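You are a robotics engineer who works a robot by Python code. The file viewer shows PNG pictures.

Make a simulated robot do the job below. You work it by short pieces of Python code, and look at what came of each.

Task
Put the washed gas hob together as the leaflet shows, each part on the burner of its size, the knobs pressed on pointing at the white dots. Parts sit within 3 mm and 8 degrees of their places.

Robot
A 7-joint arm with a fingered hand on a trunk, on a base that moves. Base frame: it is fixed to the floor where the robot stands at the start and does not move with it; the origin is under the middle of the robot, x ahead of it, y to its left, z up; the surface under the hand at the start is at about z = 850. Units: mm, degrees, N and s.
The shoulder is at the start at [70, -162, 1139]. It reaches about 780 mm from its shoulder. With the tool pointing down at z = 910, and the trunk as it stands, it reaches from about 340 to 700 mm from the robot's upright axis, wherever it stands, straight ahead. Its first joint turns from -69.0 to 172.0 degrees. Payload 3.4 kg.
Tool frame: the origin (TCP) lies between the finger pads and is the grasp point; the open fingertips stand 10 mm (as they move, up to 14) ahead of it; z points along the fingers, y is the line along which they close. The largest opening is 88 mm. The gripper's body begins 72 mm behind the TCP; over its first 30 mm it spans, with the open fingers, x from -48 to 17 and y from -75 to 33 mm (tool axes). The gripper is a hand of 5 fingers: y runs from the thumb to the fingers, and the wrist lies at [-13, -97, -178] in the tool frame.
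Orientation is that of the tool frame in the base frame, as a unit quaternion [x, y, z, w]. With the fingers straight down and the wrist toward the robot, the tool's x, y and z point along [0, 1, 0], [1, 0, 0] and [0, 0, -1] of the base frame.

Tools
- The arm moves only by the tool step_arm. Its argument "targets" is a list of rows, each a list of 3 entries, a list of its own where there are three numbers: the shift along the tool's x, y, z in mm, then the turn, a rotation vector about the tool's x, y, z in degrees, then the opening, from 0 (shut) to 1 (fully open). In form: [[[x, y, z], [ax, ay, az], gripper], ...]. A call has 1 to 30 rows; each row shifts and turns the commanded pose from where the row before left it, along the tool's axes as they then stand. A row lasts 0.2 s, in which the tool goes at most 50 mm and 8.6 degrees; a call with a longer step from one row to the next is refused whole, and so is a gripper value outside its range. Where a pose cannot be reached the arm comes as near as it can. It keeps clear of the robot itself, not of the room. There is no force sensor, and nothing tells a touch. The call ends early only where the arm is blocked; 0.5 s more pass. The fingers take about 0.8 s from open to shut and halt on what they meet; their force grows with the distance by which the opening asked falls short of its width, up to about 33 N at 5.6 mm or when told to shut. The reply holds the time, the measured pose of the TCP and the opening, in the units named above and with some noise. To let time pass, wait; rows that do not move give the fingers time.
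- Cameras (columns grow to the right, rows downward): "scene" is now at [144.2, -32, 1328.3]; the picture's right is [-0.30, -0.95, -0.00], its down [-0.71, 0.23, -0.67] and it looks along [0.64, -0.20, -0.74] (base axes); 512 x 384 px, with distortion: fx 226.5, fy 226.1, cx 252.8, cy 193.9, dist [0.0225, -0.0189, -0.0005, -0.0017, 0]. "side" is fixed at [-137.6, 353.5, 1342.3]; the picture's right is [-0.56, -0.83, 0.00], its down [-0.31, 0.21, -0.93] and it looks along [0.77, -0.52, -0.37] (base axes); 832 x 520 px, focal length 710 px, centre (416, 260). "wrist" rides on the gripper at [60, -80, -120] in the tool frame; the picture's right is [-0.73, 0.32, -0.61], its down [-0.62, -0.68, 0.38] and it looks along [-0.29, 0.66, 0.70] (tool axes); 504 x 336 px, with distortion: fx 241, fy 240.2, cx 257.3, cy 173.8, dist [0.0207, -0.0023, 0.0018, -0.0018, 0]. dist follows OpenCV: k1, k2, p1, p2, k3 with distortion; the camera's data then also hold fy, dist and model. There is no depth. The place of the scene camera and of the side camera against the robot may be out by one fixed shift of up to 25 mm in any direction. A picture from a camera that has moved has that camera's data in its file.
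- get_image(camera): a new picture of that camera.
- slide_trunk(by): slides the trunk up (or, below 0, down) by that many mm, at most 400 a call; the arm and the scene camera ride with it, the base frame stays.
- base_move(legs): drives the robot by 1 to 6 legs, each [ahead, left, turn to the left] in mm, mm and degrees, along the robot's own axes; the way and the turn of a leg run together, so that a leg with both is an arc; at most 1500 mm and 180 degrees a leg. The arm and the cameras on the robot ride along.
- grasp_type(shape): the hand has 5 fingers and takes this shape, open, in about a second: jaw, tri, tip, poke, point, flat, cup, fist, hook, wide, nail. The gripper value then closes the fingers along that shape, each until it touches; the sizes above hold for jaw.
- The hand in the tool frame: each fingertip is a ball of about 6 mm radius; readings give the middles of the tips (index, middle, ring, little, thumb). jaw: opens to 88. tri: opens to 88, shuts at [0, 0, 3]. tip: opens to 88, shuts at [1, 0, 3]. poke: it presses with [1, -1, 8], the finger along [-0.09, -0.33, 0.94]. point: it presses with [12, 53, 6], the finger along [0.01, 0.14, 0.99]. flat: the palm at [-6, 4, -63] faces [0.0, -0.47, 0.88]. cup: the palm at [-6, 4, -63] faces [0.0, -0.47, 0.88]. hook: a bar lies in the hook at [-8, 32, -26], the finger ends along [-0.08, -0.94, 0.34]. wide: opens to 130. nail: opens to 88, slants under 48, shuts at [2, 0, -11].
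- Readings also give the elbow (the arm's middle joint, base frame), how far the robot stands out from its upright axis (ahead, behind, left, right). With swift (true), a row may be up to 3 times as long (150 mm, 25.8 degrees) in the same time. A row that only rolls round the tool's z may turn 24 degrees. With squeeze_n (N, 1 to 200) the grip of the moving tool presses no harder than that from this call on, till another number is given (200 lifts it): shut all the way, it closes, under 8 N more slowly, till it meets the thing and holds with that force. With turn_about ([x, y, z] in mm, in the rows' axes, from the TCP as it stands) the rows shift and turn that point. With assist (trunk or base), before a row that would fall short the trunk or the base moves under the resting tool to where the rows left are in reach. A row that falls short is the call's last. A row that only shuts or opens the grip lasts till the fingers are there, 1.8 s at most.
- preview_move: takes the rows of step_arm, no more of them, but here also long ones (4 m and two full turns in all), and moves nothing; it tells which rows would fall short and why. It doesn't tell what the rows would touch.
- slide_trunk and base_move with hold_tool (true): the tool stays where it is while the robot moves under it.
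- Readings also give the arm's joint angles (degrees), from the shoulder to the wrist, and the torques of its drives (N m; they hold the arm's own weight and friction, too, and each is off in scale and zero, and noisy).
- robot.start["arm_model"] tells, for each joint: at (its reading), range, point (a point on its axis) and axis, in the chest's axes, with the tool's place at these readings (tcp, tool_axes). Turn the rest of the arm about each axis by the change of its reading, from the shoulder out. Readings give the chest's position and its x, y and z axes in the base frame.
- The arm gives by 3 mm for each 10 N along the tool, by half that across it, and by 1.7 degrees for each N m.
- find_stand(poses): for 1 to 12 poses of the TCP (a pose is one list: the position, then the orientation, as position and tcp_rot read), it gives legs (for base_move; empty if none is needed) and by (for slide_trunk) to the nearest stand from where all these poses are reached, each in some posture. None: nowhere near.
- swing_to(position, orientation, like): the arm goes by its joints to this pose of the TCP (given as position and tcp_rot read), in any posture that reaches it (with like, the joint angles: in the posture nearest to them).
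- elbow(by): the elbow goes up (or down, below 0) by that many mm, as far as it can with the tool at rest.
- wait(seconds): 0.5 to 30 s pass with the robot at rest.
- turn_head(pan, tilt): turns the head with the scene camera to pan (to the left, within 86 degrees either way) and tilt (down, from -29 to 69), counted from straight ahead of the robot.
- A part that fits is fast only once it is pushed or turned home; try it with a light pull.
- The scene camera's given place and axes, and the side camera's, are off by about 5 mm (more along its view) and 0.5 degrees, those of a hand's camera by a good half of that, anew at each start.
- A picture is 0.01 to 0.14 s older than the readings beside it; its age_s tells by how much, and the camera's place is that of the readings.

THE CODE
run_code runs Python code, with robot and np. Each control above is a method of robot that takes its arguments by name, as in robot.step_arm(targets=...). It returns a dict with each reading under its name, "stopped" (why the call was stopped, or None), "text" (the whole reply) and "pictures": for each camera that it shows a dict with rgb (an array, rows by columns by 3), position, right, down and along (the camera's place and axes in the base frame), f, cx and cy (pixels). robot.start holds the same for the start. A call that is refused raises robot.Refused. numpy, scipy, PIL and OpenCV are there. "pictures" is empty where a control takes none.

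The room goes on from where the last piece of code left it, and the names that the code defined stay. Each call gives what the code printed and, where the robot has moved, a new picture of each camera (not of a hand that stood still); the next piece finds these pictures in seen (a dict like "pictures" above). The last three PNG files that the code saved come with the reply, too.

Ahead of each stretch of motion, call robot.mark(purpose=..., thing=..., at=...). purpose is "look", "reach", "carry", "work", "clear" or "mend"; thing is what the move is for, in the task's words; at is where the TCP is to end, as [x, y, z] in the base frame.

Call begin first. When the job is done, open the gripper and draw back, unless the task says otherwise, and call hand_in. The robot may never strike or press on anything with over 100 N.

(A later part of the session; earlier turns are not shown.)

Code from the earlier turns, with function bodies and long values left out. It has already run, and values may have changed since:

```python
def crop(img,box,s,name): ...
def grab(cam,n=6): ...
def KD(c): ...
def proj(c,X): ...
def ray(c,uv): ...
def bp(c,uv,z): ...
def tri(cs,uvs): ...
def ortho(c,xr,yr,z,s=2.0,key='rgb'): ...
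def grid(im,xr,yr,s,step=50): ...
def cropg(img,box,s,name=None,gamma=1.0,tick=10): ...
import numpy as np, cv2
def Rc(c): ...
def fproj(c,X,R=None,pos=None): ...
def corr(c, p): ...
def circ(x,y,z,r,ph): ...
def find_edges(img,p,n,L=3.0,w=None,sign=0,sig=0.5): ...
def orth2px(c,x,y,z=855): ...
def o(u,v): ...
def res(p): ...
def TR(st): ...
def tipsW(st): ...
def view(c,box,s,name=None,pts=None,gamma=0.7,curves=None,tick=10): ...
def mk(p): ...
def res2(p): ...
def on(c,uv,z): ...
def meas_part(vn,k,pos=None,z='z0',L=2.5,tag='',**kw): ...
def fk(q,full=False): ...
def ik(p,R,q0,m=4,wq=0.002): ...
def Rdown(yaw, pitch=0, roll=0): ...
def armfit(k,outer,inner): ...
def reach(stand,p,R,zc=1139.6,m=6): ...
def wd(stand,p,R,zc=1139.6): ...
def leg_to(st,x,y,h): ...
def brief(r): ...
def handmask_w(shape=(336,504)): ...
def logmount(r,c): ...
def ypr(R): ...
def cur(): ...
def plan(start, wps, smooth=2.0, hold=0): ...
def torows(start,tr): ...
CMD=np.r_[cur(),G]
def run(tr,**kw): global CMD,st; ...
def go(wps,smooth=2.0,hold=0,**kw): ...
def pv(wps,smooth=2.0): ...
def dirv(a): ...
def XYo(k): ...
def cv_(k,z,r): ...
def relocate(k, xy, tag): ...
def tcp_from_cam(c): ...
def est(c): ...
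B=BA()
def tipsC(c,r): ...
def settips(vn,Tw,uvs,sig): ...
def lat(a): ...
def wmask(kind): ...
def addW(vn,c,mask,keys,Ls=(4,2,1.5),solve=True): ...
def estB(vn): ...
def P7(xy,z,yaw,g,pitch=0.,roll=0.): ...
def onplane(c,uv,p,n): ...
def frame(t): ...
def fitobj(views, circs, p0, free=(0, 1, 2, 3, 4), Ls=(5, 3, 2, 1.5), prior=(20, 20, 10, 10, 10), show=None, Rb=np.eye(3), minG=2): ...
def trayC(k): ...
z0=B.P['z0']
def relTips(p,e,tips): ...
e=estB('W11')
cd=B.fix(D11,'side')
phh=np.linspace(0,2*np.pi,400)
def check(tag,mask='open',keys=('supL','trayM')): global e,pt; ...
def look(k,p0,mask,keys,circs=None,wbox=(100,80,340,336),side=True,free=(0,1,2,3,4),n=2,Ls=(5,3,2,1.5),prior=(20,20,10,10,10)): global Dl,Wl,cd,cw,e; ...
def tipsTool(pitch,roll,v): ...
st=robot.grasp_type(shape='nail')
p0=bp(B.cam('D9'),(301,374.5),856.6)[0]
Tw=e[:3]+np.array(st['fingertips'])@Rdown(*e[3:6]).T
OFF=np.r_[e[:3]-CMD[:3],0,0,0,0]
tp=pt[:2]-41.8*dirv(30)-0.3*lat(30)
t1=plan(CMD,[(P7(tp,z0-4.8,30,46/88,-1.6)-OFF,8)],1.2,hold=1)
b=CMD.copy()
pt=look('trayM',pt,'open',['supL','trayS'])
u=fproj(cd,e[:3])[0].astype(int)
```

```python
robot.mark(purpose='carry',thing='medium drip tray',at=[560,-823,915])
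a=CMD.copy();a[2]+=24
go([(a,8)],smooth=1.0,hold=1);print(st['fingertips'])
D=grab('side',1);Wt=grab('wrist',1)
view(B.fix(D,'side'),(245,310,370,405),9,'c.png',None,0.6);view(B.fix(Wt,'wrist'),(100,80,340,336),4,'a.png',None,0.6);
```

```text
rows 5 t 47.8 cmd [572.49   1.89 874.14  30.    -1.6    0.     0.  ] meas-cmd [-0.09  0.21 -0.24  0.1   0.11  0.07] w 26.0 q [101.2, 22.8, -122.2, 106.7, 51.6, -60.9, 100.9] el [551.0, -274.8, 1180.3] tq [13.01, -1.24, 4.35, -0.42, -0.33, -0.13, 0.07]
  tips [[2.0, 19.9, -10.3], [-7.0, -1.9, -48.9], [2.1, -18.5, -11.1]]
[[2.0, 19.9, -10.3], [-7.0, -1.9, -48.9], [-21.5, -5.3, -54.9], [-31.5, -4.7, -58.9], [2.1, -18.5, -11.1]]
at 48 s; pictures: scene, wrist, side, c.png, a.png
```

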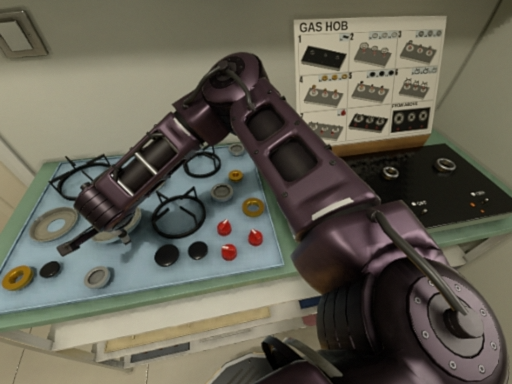

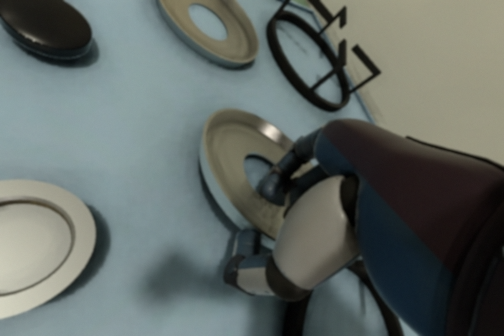

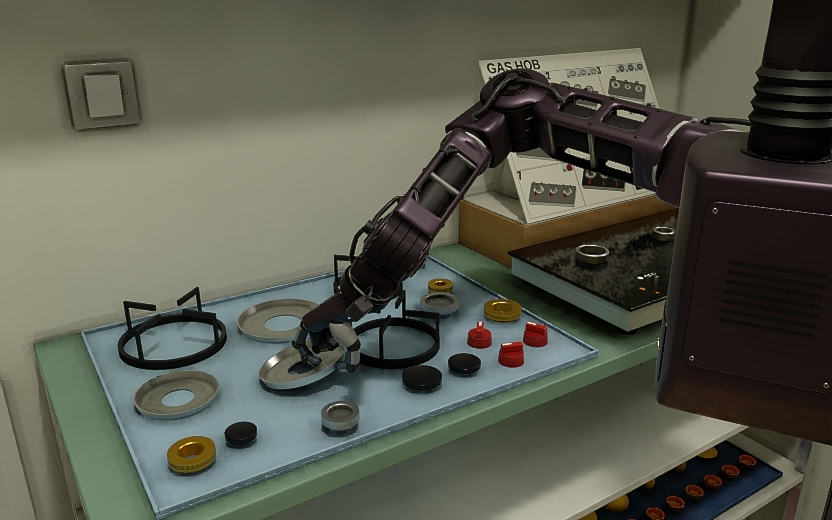

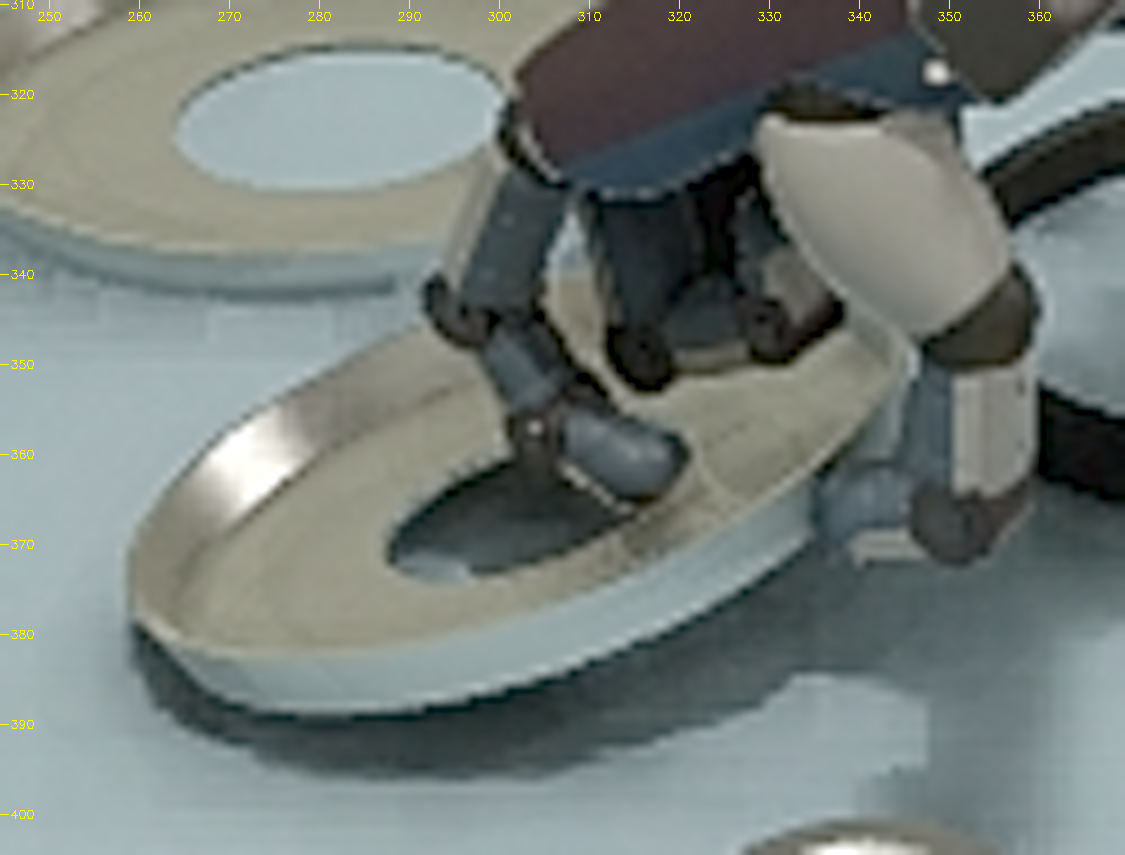

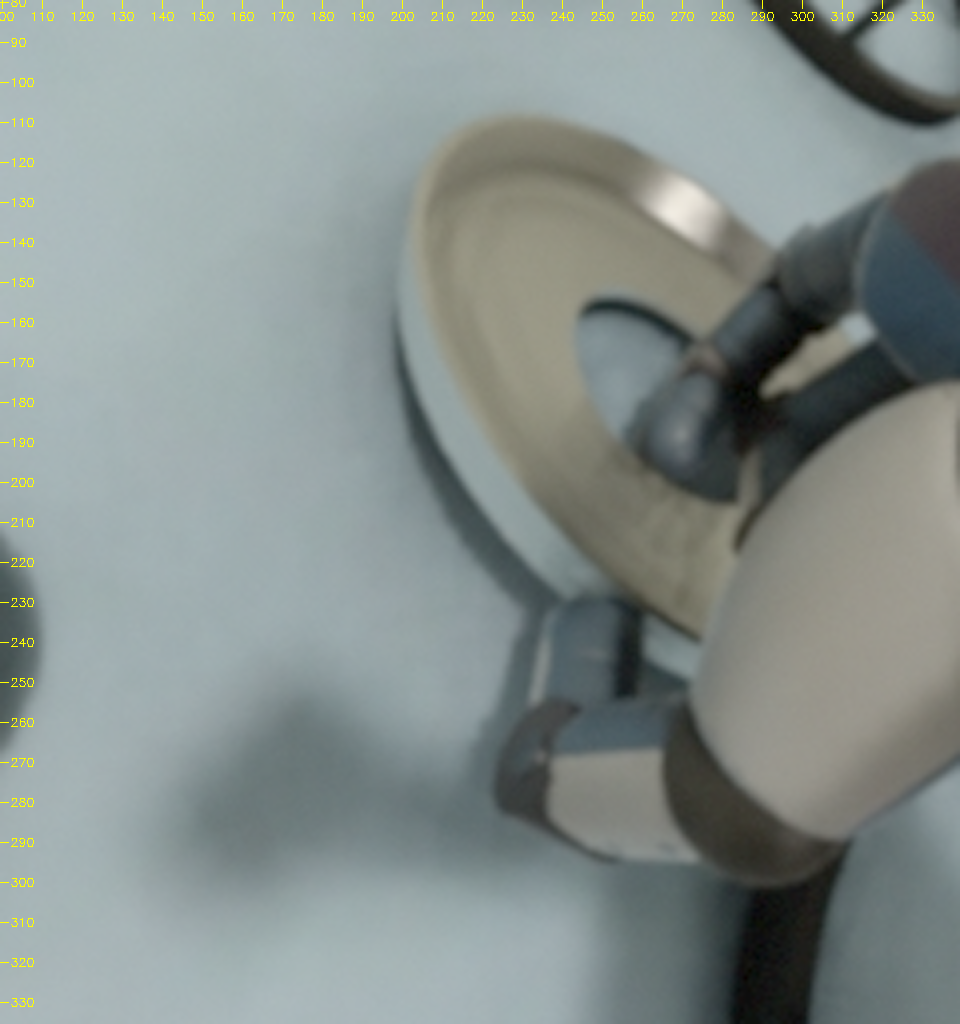

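```python
ax=lat(30)*13
pt=look('trayM',np.r_[pt[:2]-1.5*dirv(30),z0+13,ax],'open',['supL','trayS'],Ls=(7,5,3,2,1.5))
R_=frame(pt[3:]);ft=pt[:3]+circ(0,0,0,54.3,phh)@R_.T;print('lowest foot',ft[:,2].min()-z0,'tilt',np.hypot(*pt[3:]),'about lat',pt[3:]@lat(30),'about dir',pt[3:]@dirv(30))
```

```text
W23 pose [572.53   2.23 872.73  30.13  -1.4    0.08] dev [ 0.04  0.35 -1.41  0.13  0.2   0.08] raw dev [-0.05  0.05 -2.53  0.13  0.13  0.08]
fit [605.91  20.12 870.58 -10.69  11.34] n 247 med 0.46 sd [0.19 0.1  0.19 0.16 0.12]
part in tool [-1.29 37.89  1.22]
r,h: [(20.4, 7.1), (51.2, 38.7), (59.9, 42.8), (64.8, 46.2), (57.8, -1.3)]
lowest foot 0.4515936001262162 tilt 15.589066921908136 about lat 15.170048033831355 about dir -3.5900766213243673
at 48 s; pictures: a.png, b.png
```

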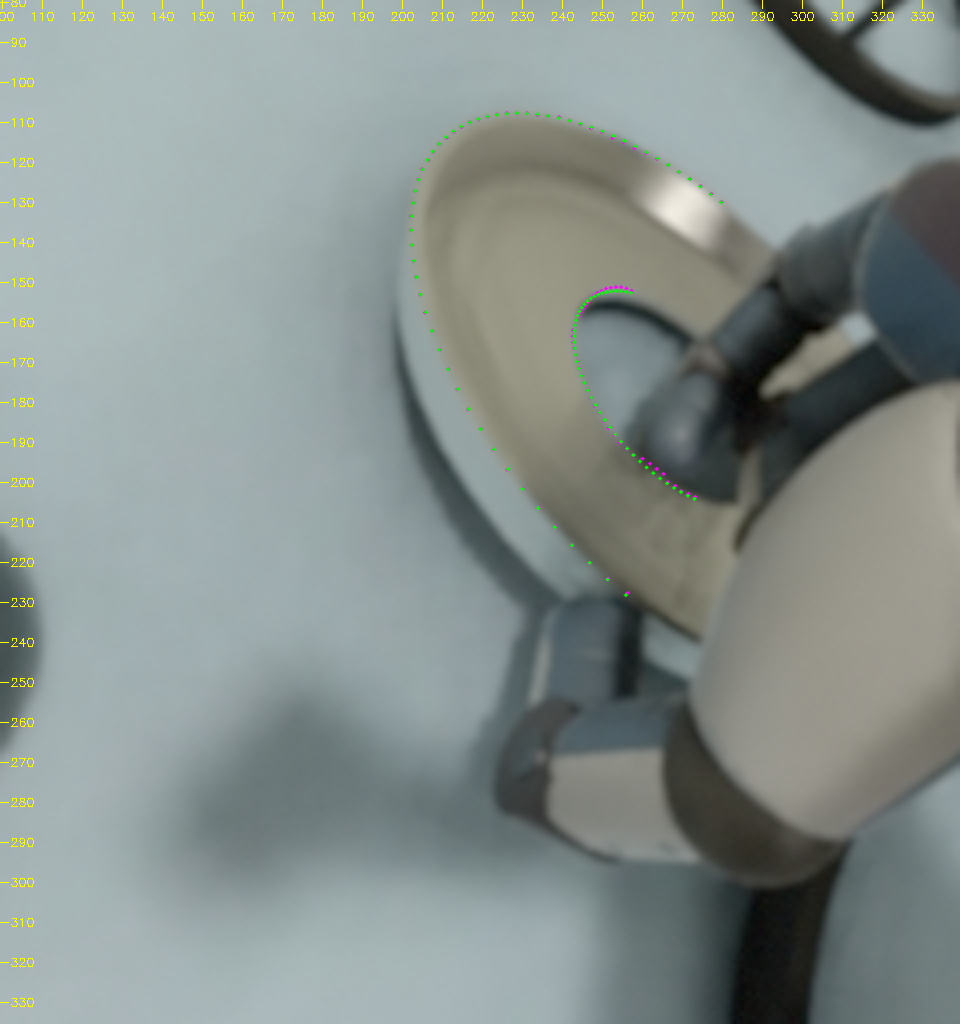

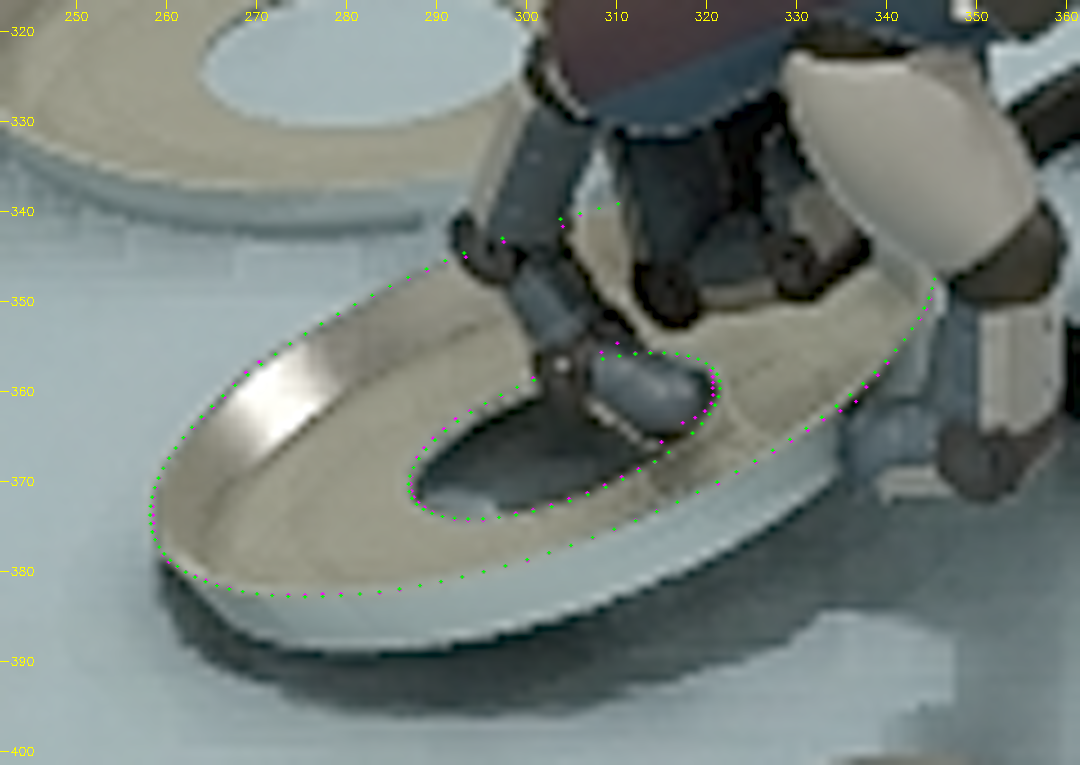

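```python
robot.mark(purpose='mend',thing='medium drip tray',at=[573,2,853])
a=CMD.copy()
tr=[]
for dz,pi,g in((-6,1,0),(-12,3.5,0),(-17,5,0),(-18,5,.44),(-18,3,.5)):
    b=a.copy();b[2]+=dz;b[4]=-1.6+pi;b[6]=g;tr.append(b)
run(np.array(tr));print(st['fingertips'])
pt=look('trayM',np.r_[608,22,z0,0,0],'open',['supL','trayS'],Ls=(7,5,3,2,1.5))
```

```text
rows 5 t 49.2 cmd [572.49   1.89 856.14  30.     1.4    0.     0.5 ] meas-cmd [-1.59  1.61  1.26  0.1   0.23  0.15] w 43.6 q [98.4, 22.3, -123.7, 107.4, 43.9, -61.8, 106.0] el [550.8, -275.3, 1167.2] tq [13.28, -0.23, 4.4, -0.51, -0.26, -0.12, 0.01]
  tips [[1.3, 29.5, -9.9], [-6.7, -3.9, -44.0], [1.1, -29.1, -11.0]]
[[1.3, 29.5, -9.9], [-6.7, -3.9, -44.0], [-20.9, -4.9, -50.3], [-31.0, -5.3, -55.3], [1.1, -29.1, -11.0]]
W24 pose [572.08   2.32 855.65  30.09   1.55   0.14] dev [-0.42  0.43 -0.49  0.09  0.15  0.14] raw dev [ 0.48  0.17 -0.34  0.06  0.15  0.11]
fit [608.8   21.55 855.95  -0.01   0.31] n 253 med 0.49 sd [0.2  0.1  0.2  0.23 0.16]
part in tool [-1.77 41.41  0.81]
r,h: [(12.6, 10.3), (47.0, 43.3), (51.6, 49.6), (56.6, 54.6), (70.9, 9.6)]
at 49 s; pictures: scene, wrist, side, a.png, b.png
```

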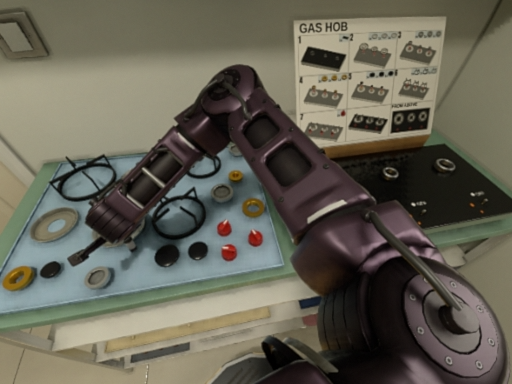

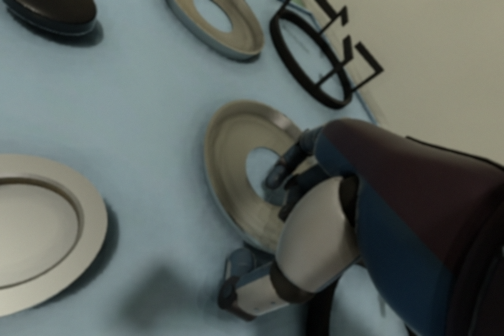

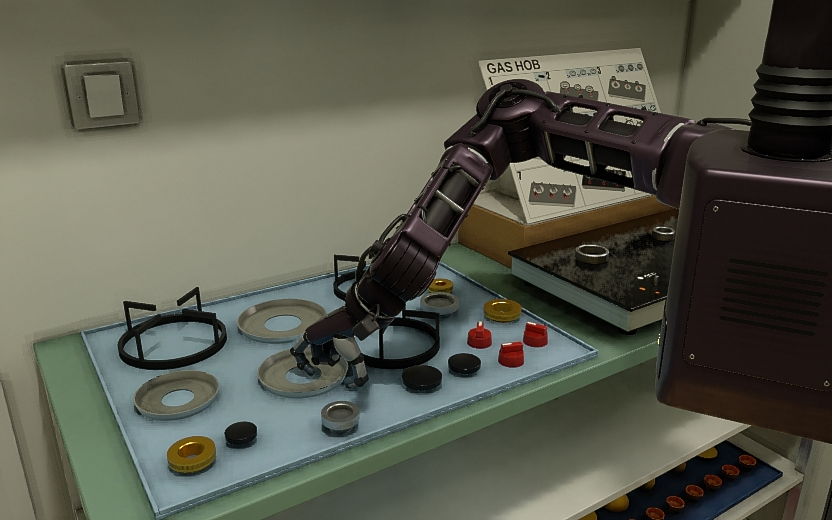

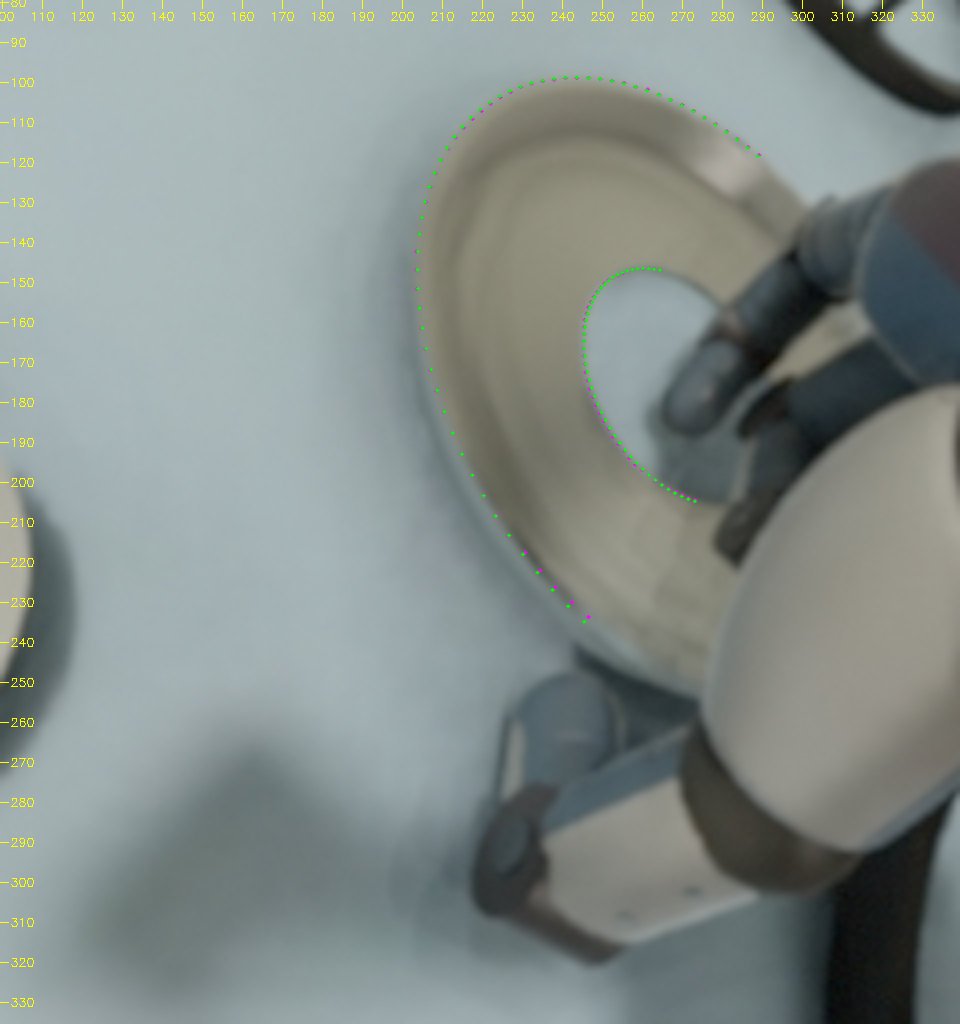

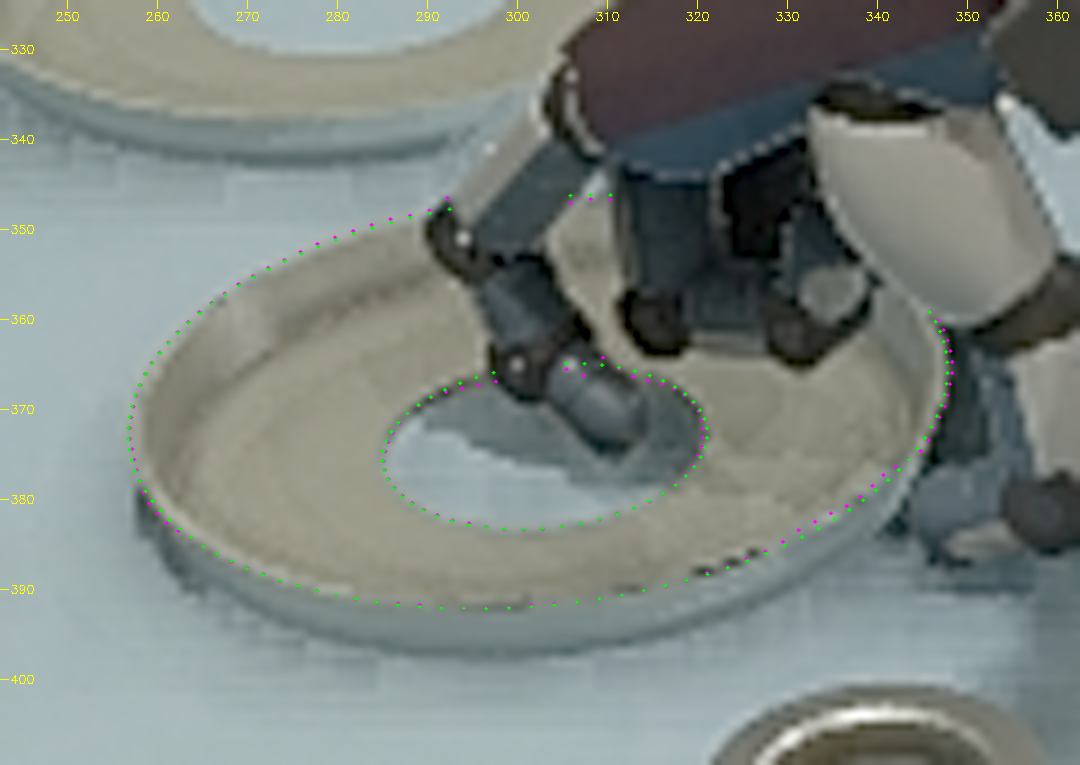

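```python
OFF=np.array([0.1,0.35,0.0,0,0.15,0.1,0])
tp=pt[:2]-42.8*dirv(30)-0.8*lat(30)
a=P7(tp,z0-3.6,30,.5,-6.4)-OFF;b=a.copy();b[6]=0
m=(a+CMD)/2;m[2]+=1
run(np.array([m,a,a,b,b]),squeeze_n=11);print(st['fingertips'])
pt=look('trayM',pt,'open',['supL','trayS'])
```

```text
rows 5 t 51.6 cmd [572.03  -0.89 851.94  30.    -6.55  -0.1    0.  ] meas-cmd [-0.43  1.79  0.96  0.16  0.25 -0.22] w 29.8 q [99.1, 21.7, -123.0, 102.0, 56.7, -57.7, 96.0] el [547.7, -271.3, 1170.8] tq [12.2, -0.5, 3.35, 0.05, 0.01, -0.13, 0.07]
  tips [[0.7, 20.4, -11.7], [-7.4, -3.0, -45.4], [0.7, -22.8, -10.4]]
[[0.7, 20.4, -11.7], [-7.4, -3.0, -45.4], [-20.8, -6.2, -49.5], [-30.6, -5.7, -56.5], [0.7, -22.8, -10.4]]
W25 pose [572.09  -0.16 852.75  30.08  -6.38  -0.19] dev [ 0.06  0.73  0.81  0.08  0.17 -0.09] raw dev [-0.05  1.37  1.96  0.04  0.19 -0.01]
fit [606.5   20.96 856.04  -0.02   0.18] n 247 med 0.57 sd [0.18 0.1  0.23 0.26 0.16]
part in tool [ 1.01 39.75 -7.76]
r,h: [(18.8, 6.0), (39.3, 42.1), (46.5, 46.6), (50.8, 53.5), (61.9, 9.4)]
at 52 s; pictures: scene, wrist, side, a.png, b.png
```

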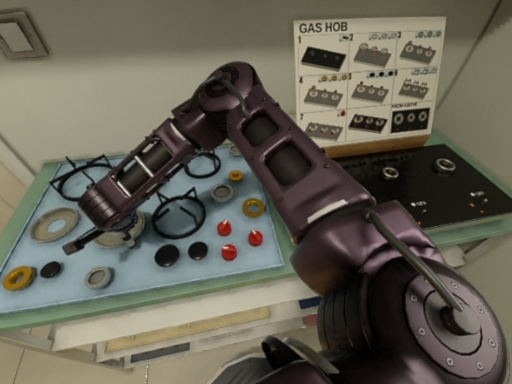

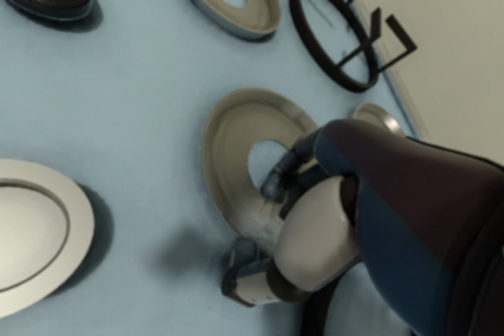

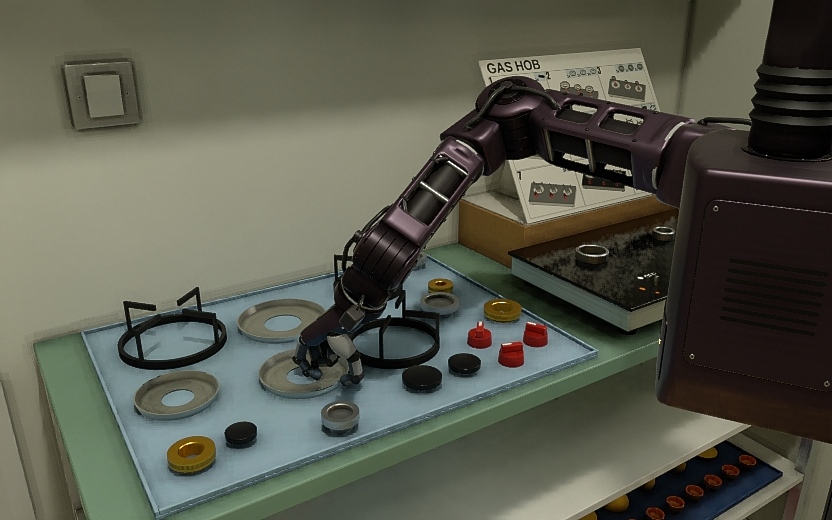

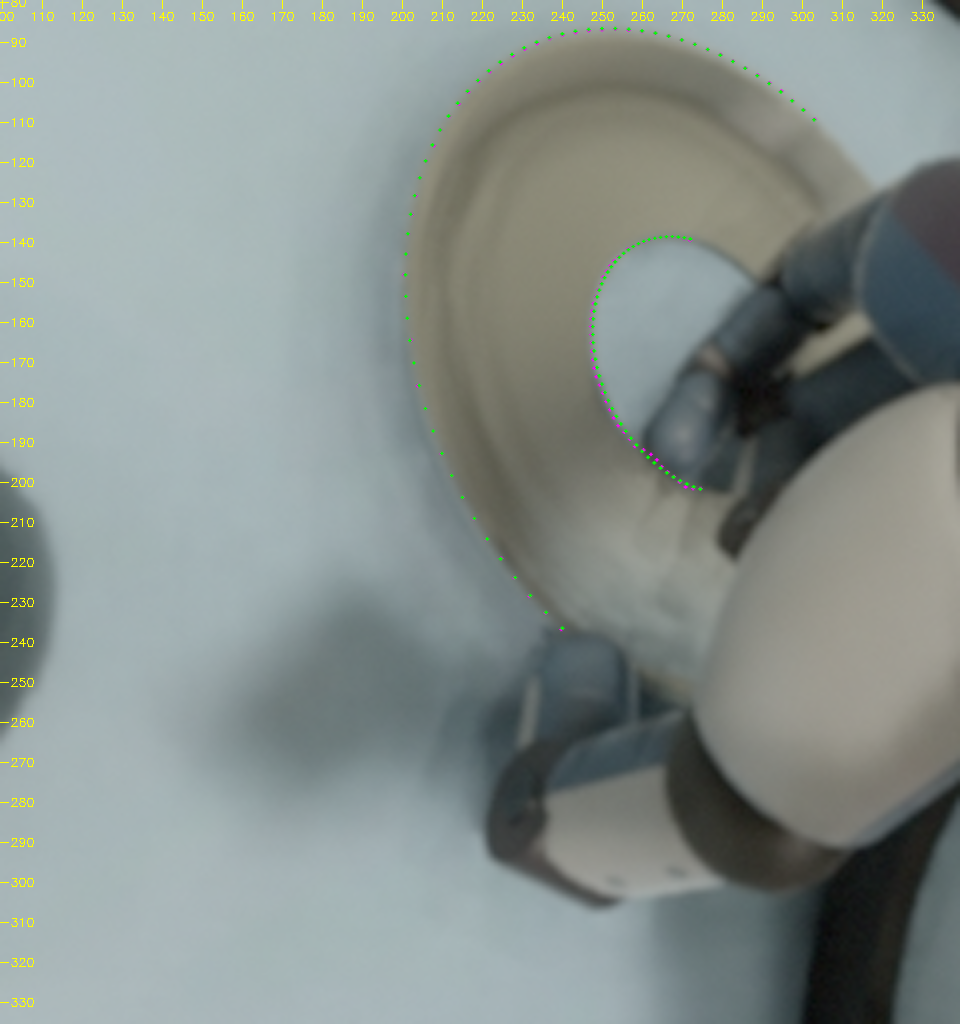

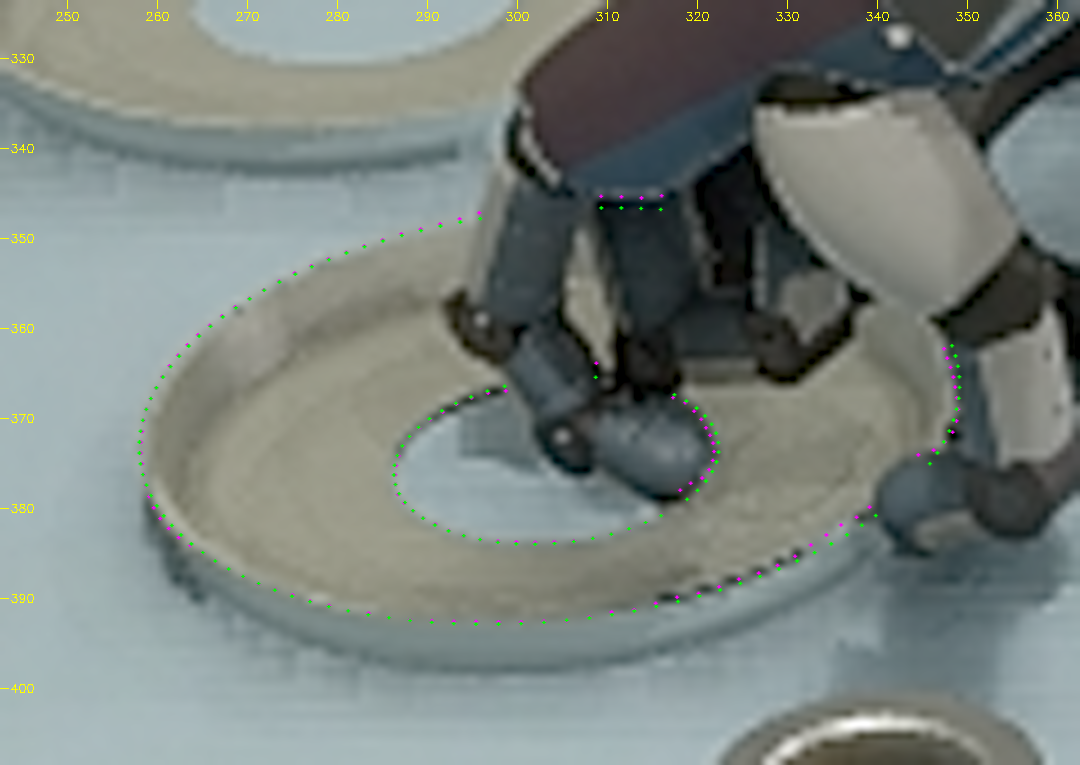

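```python
tp=pt[:2]-42.2*dirv(30)-0.8*lat(30)
a=P7(tp,z0-2.9,30,.44,-9.4)-OFF;b=a.copy();b[6]=0
m=CMD.copy();m[6]=.44
run(np.array([m,a,a,b,b]),squeeze_n=11);print(st['fingertips'])
pt=look('trayM',pt,'open',['supL','trayS'])
```

```text
rows 5 t 54.4 cmd [570.25  -1.19 852.64  30.    -9.55  -0.1    0.  ] meas-cmd [-0.55  1.89  1.76  0.21  0.06 -0.2 ] w 29.9 q [100.2, 20.9, -123.5, 99.9, 62.6, -56.3, 92.2] el [549.2, -266.1, 1176.1] tq [11.28, -1.27, 3.05, -0.26, 0.16, 0.02, 0.02]
  tips [[0.7, 20.4, -11.7], [-7.2, -4.0, -43.7], [0.5, -22.1, -12.4]]
[[0.7, 20.4, -11.7], [-7.2, -4.0, -43.7], [-21.6, -4.7, -49.7], [-31.0, -7.2, -55.0], [0.5, -22.1, -12.4]]
W26 pose [571.05   0.13 853.34  30.14  -9.38  -0.26] dev [ 0.8   1.32  0.7   0.14  0.17 -0.16] raw dev [ 0.4   1.05 -0.5   0.22  0.11 -0.21]
fit [605.76  20.89 856.04  -0.05   0.3 ] n 240 med 0.57 sd [0.17 0.1  0.24 0.28 0.16]
part in tool [ 0.51 39.45 -9.25]
r,h: [(18.4, 5.4), (38.2, 40.9), (43.1, 47.1), (49.8, 52.7), (60.3, 12.8)]
at 54 s; pictures: scene, wrist, side, a.png, b.png
```

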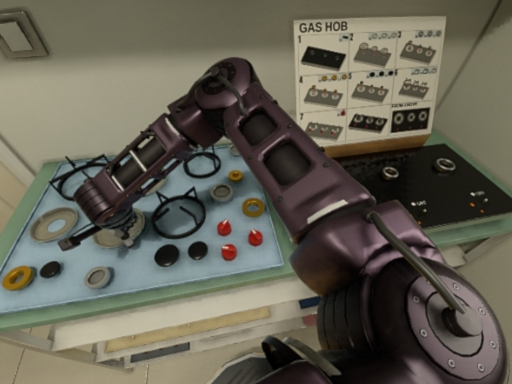

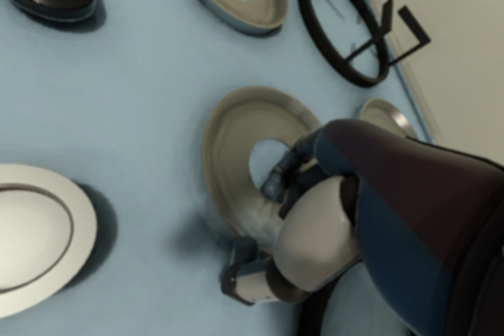

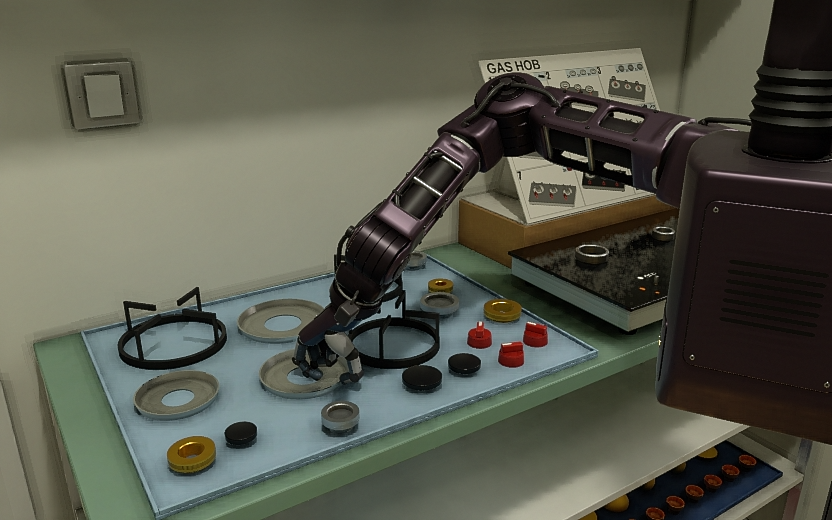

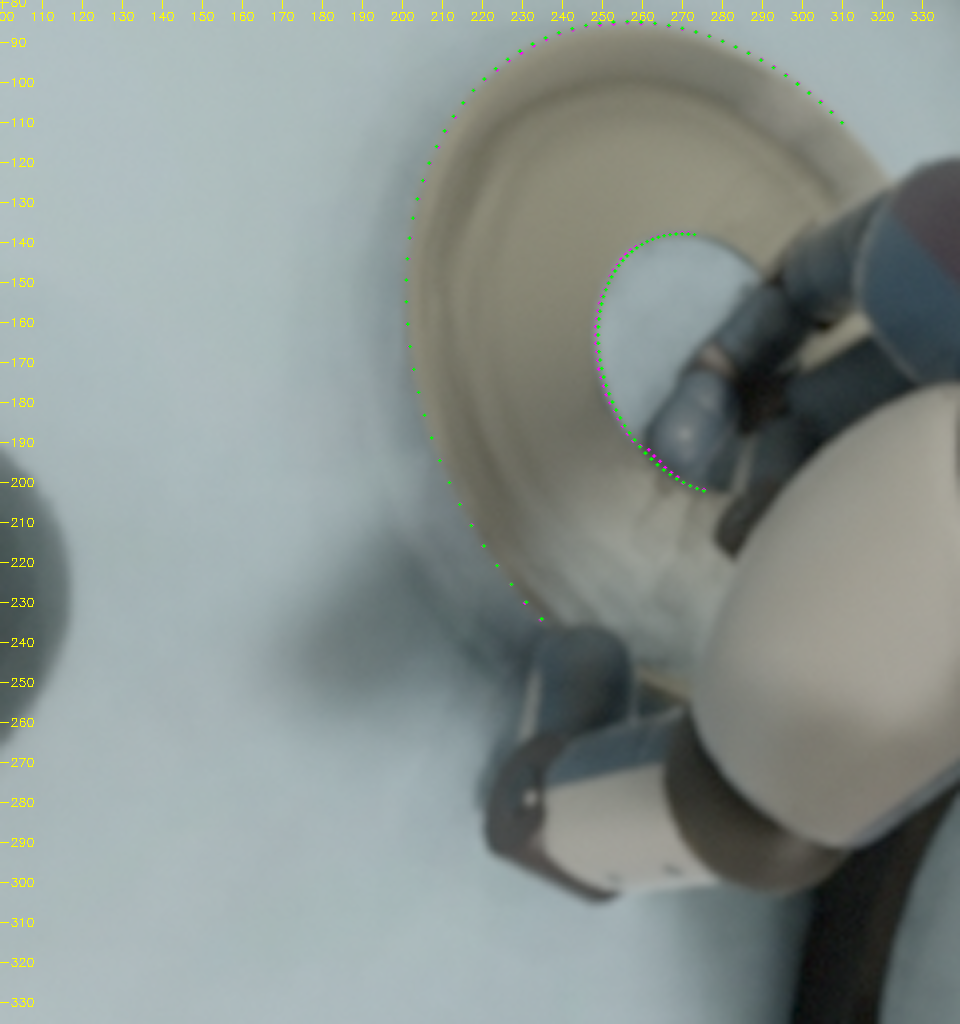

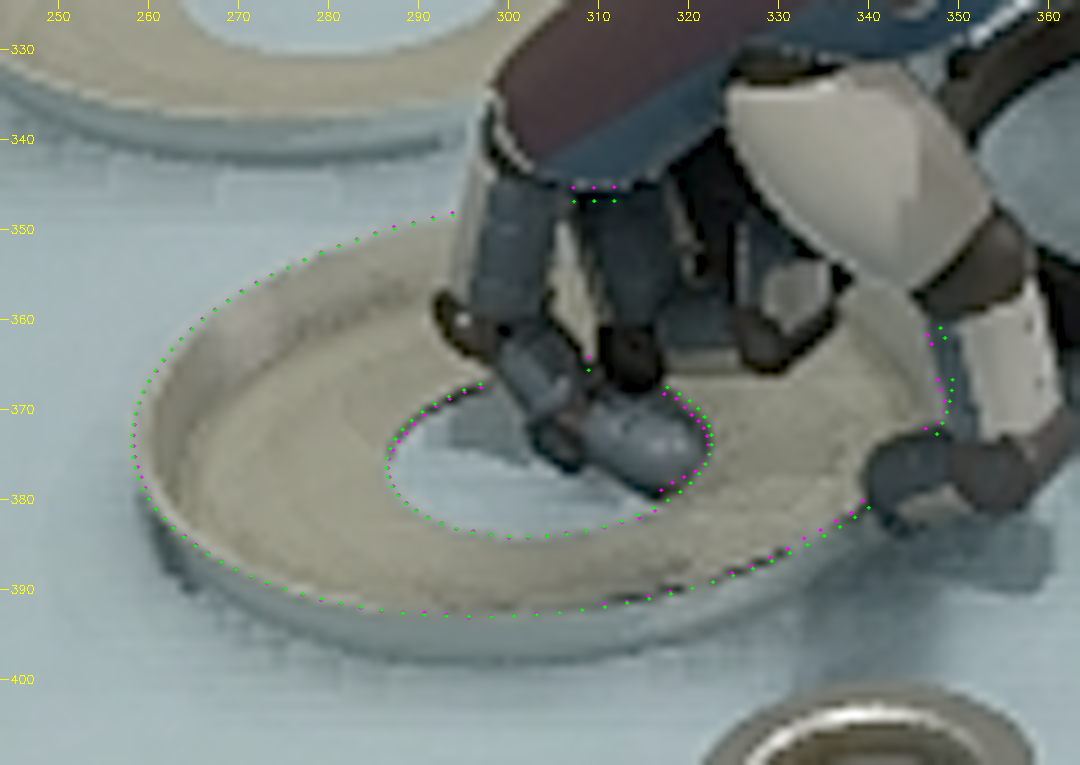

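```python
robot.mark(purpose='carry',thing='medium drip tray',at=[560,-823,915])
a=CMD.copy();a[2]+=24
go([(a,8)],smooth=1.0,hold=1);print(st['fingertips'])
D=grab('side',1);Wt=grab('wrist',1)
view(B.fix(D,'side'),(245,310,370,405),9,'c.png',None,0.6);view(B.fix(Wt,'wrist'),(100,80,340,336),4,'a.png',None,0.6);
```

```text
rows 5 t 55.9 cmd [570.25  -1.19 876.64  30.    -9.55  -0.1    0.  ] meas-cmd [-1.45  2.39 -1.04  0.21  0.06 -0.2 ] w 5.1 q [102.8, 21.8, -122.0, 101.4, 65.6, -57.9, 90.5] el [546.6, -273.2, 1189.7] tq [12.55, -1.15, 4.14, -0.77, -0.2, -0.05, 0.05]
  tips [[3.6, 5.7, -10.1], [-7.2, -2.6, -40.4], [1.5, -10.4, -12.3]]
[[3.6, 5.7, -10.1], [-7.2, -2.6, -40.4], [-20.7, -5.4, -46.4], [-30.1, -6.5, -52.2], [1.5, -10.4, -12.3]]
at 56 s; pictures: scene, wrist, side, c.png, a.png
```

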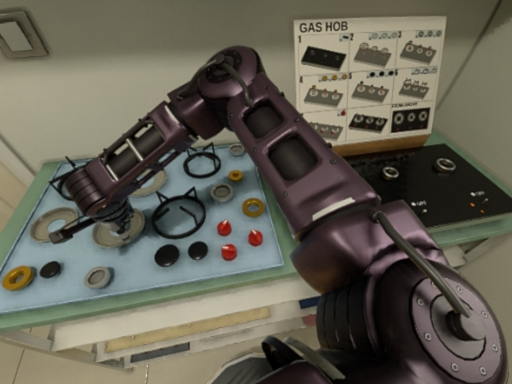

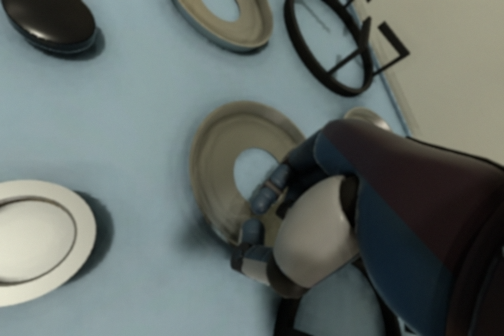

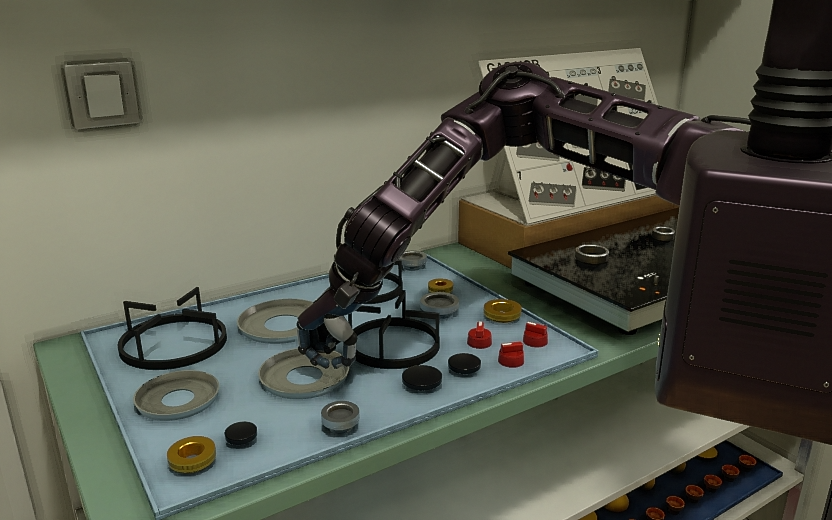

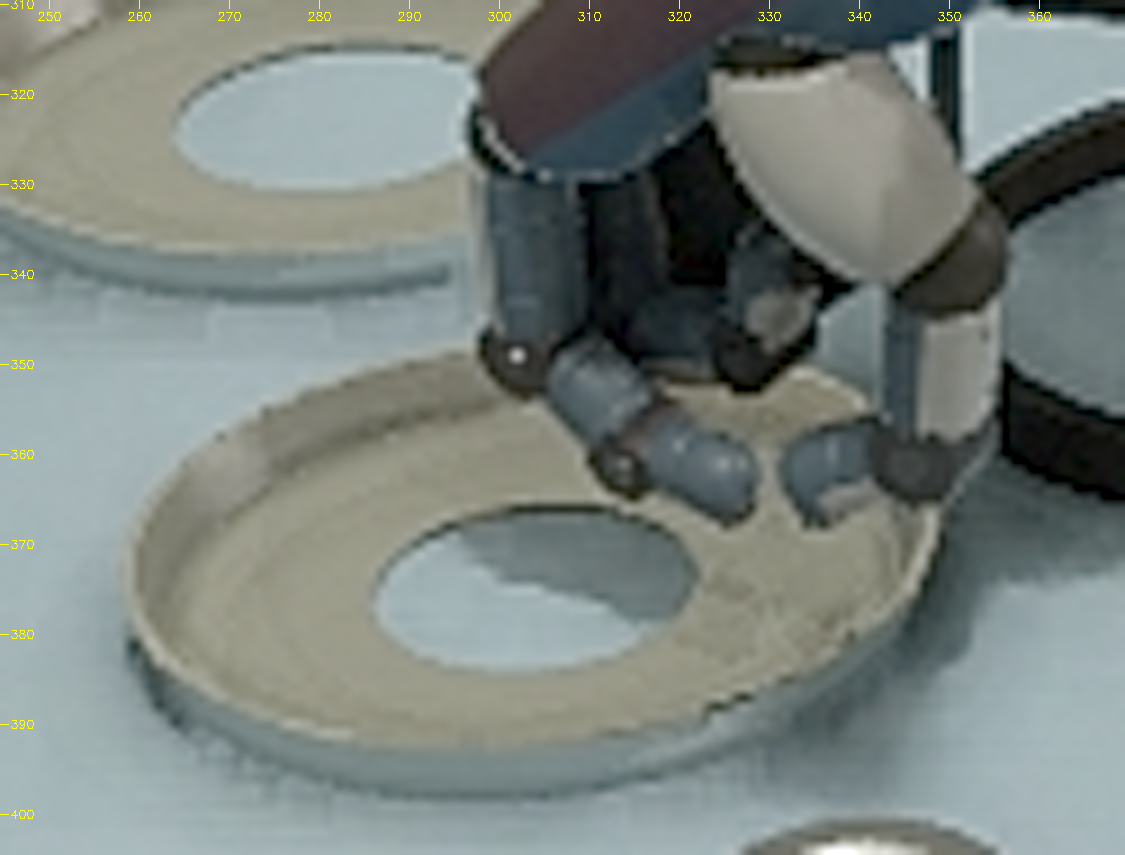

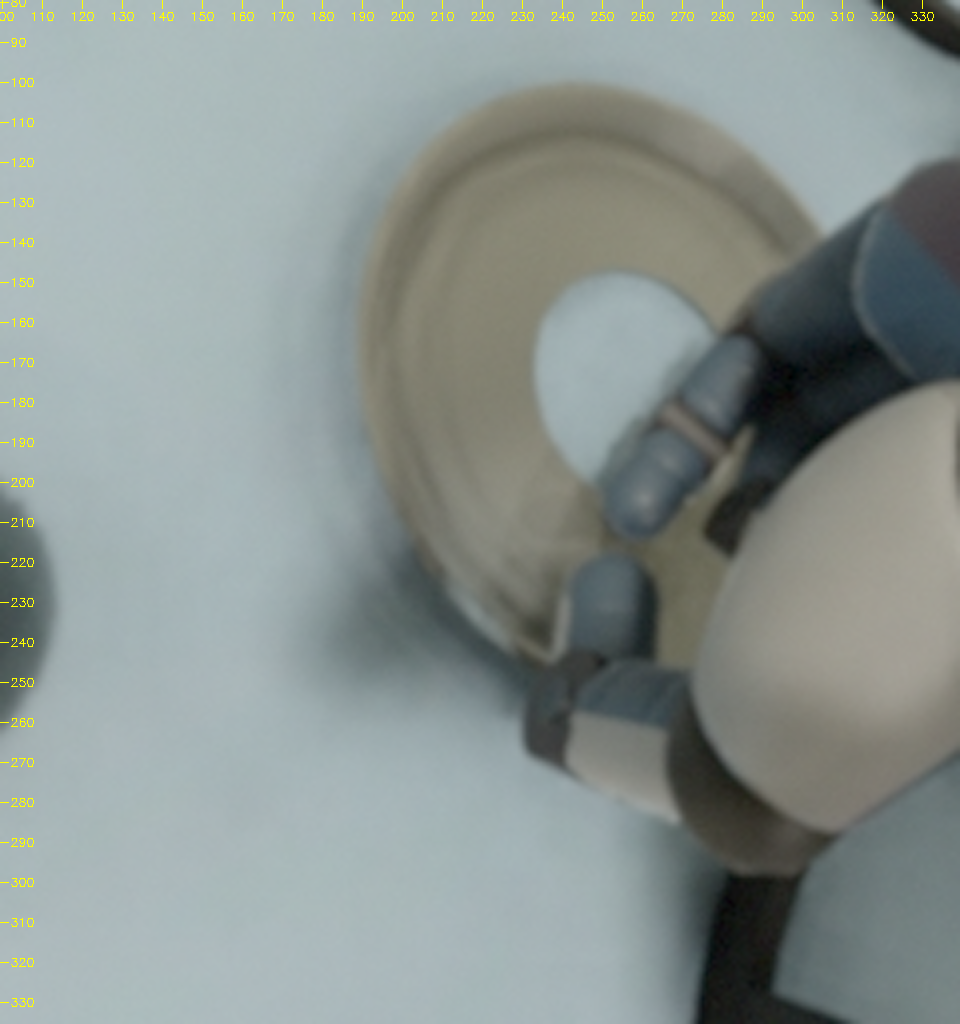

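```python
robot.mark(purpose='mend',thing='medium drip tray',at=[569,0,851])
tp=pt[:2]-41.3*dirv(30)-0.8*lat(30)
t1=plan(CMD,[(P7(tp,z0+10,30,.52,-3)-OFF,10),(P7(tp,z0-5.0,30,.52,-1.0)-OFF,8)],1.0,hold=1)
b=t1[-1].copy();b[6]=0
run(np.r_[t1,[b,b]],squeeze_n=15);print(st['fingertips'])
pt=look('trayM',pt,'open',['supL','trayS'])
robot.mark(purpose='carry',thing='medium drip tray',at=[560,-823,915])
a=CMD.copy();a[2]+=22
go([(a,8)],smooth=1.0,hold=1);print(st['fingertips'])
D=grab('side',1);Wt=grab('wrist',1)
view(B.fix(D,'side'),(245,310,370,405),9,'c.png',None,0.6);view(B.fix(Wt,'wrist'),(100,80,340,336),4,'a.png',None,0.6);
```

```text
rows 8 t 59.3 cmd [570.29  -0.81 850.54  30.    -1.15  -0.1    0.  ] meas-cmd [-0.19  1.91  0.26  0.25  0.33  0.16] w 27.4 q [98.6, 22.0, -124.4, 106.1, 46.9, -59.9, 104.2] el [552.0, -274.0, 1167.2] tq [12.17, -0.17, 3.45, -0.23, -0.08, -0.2, 0.07]
  tips [[2.0, 19.6, -11.0], [-6.6, -4.0, -46.9], [0.7, -21.6, -11.1]]
[[2.0, 19.6, -11.0], [-6.6, -4.0, -46.9], [-21.0, -5.8, -52.1], [-29.9, -6.4, -56.0], [0.7, -21.6, -11.1]]
W27 pose [570.89   0.17 850.57  30.33  -0.81   0.  ] dev [0.6  0.98 0.03 0.33 0.34 0.1 ] raw dev [ 1.28  0.72 -0.44  0.33  0.29  0.11]
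fit [603.43  19.71 856.24  -0.34   0.36] n 248 med 0.5 sd [0.19 0.09 0.19 0.21 0.13]
part in tool [ 0.44 37.87 -6.21]
r,h: [(18.3, 4.9), (42.2, 40.9), (48.4, 46.1), (53.5, 50.0), (59.4, 5.2)]
rows 5 t 60.9 cmd [570.29  -0.81 872.54  30.    -1.15  -0.1    0.  ] meas-cmd [-0.79  1.61 -0.34  0.25  0.13  0.04] w 24.4 q [101.3, 22.9, -123.0, 107.7, 50.3, -60.9, 102.2] el [548.2, -279.0, 1182.7] tq [13.27, -1.24, 4.27, -0.4, -0.29, -0.15, 0.06]
  tips [[2.2, 18.7, -10.5], [-7.3, -1.6, -49.4], [2.9, -19.2, -13.4]]
[[2.2, 18.7, -10.5], [-7.3, -1.6, -49.4], [-20.8, -4.1, -54.7], [-31.4, -4.6, -60.3], [2.9, -19.2, -13.4]]
at 61 s; pictures: scene, wrist, side, b.png, c.png, a.png
```

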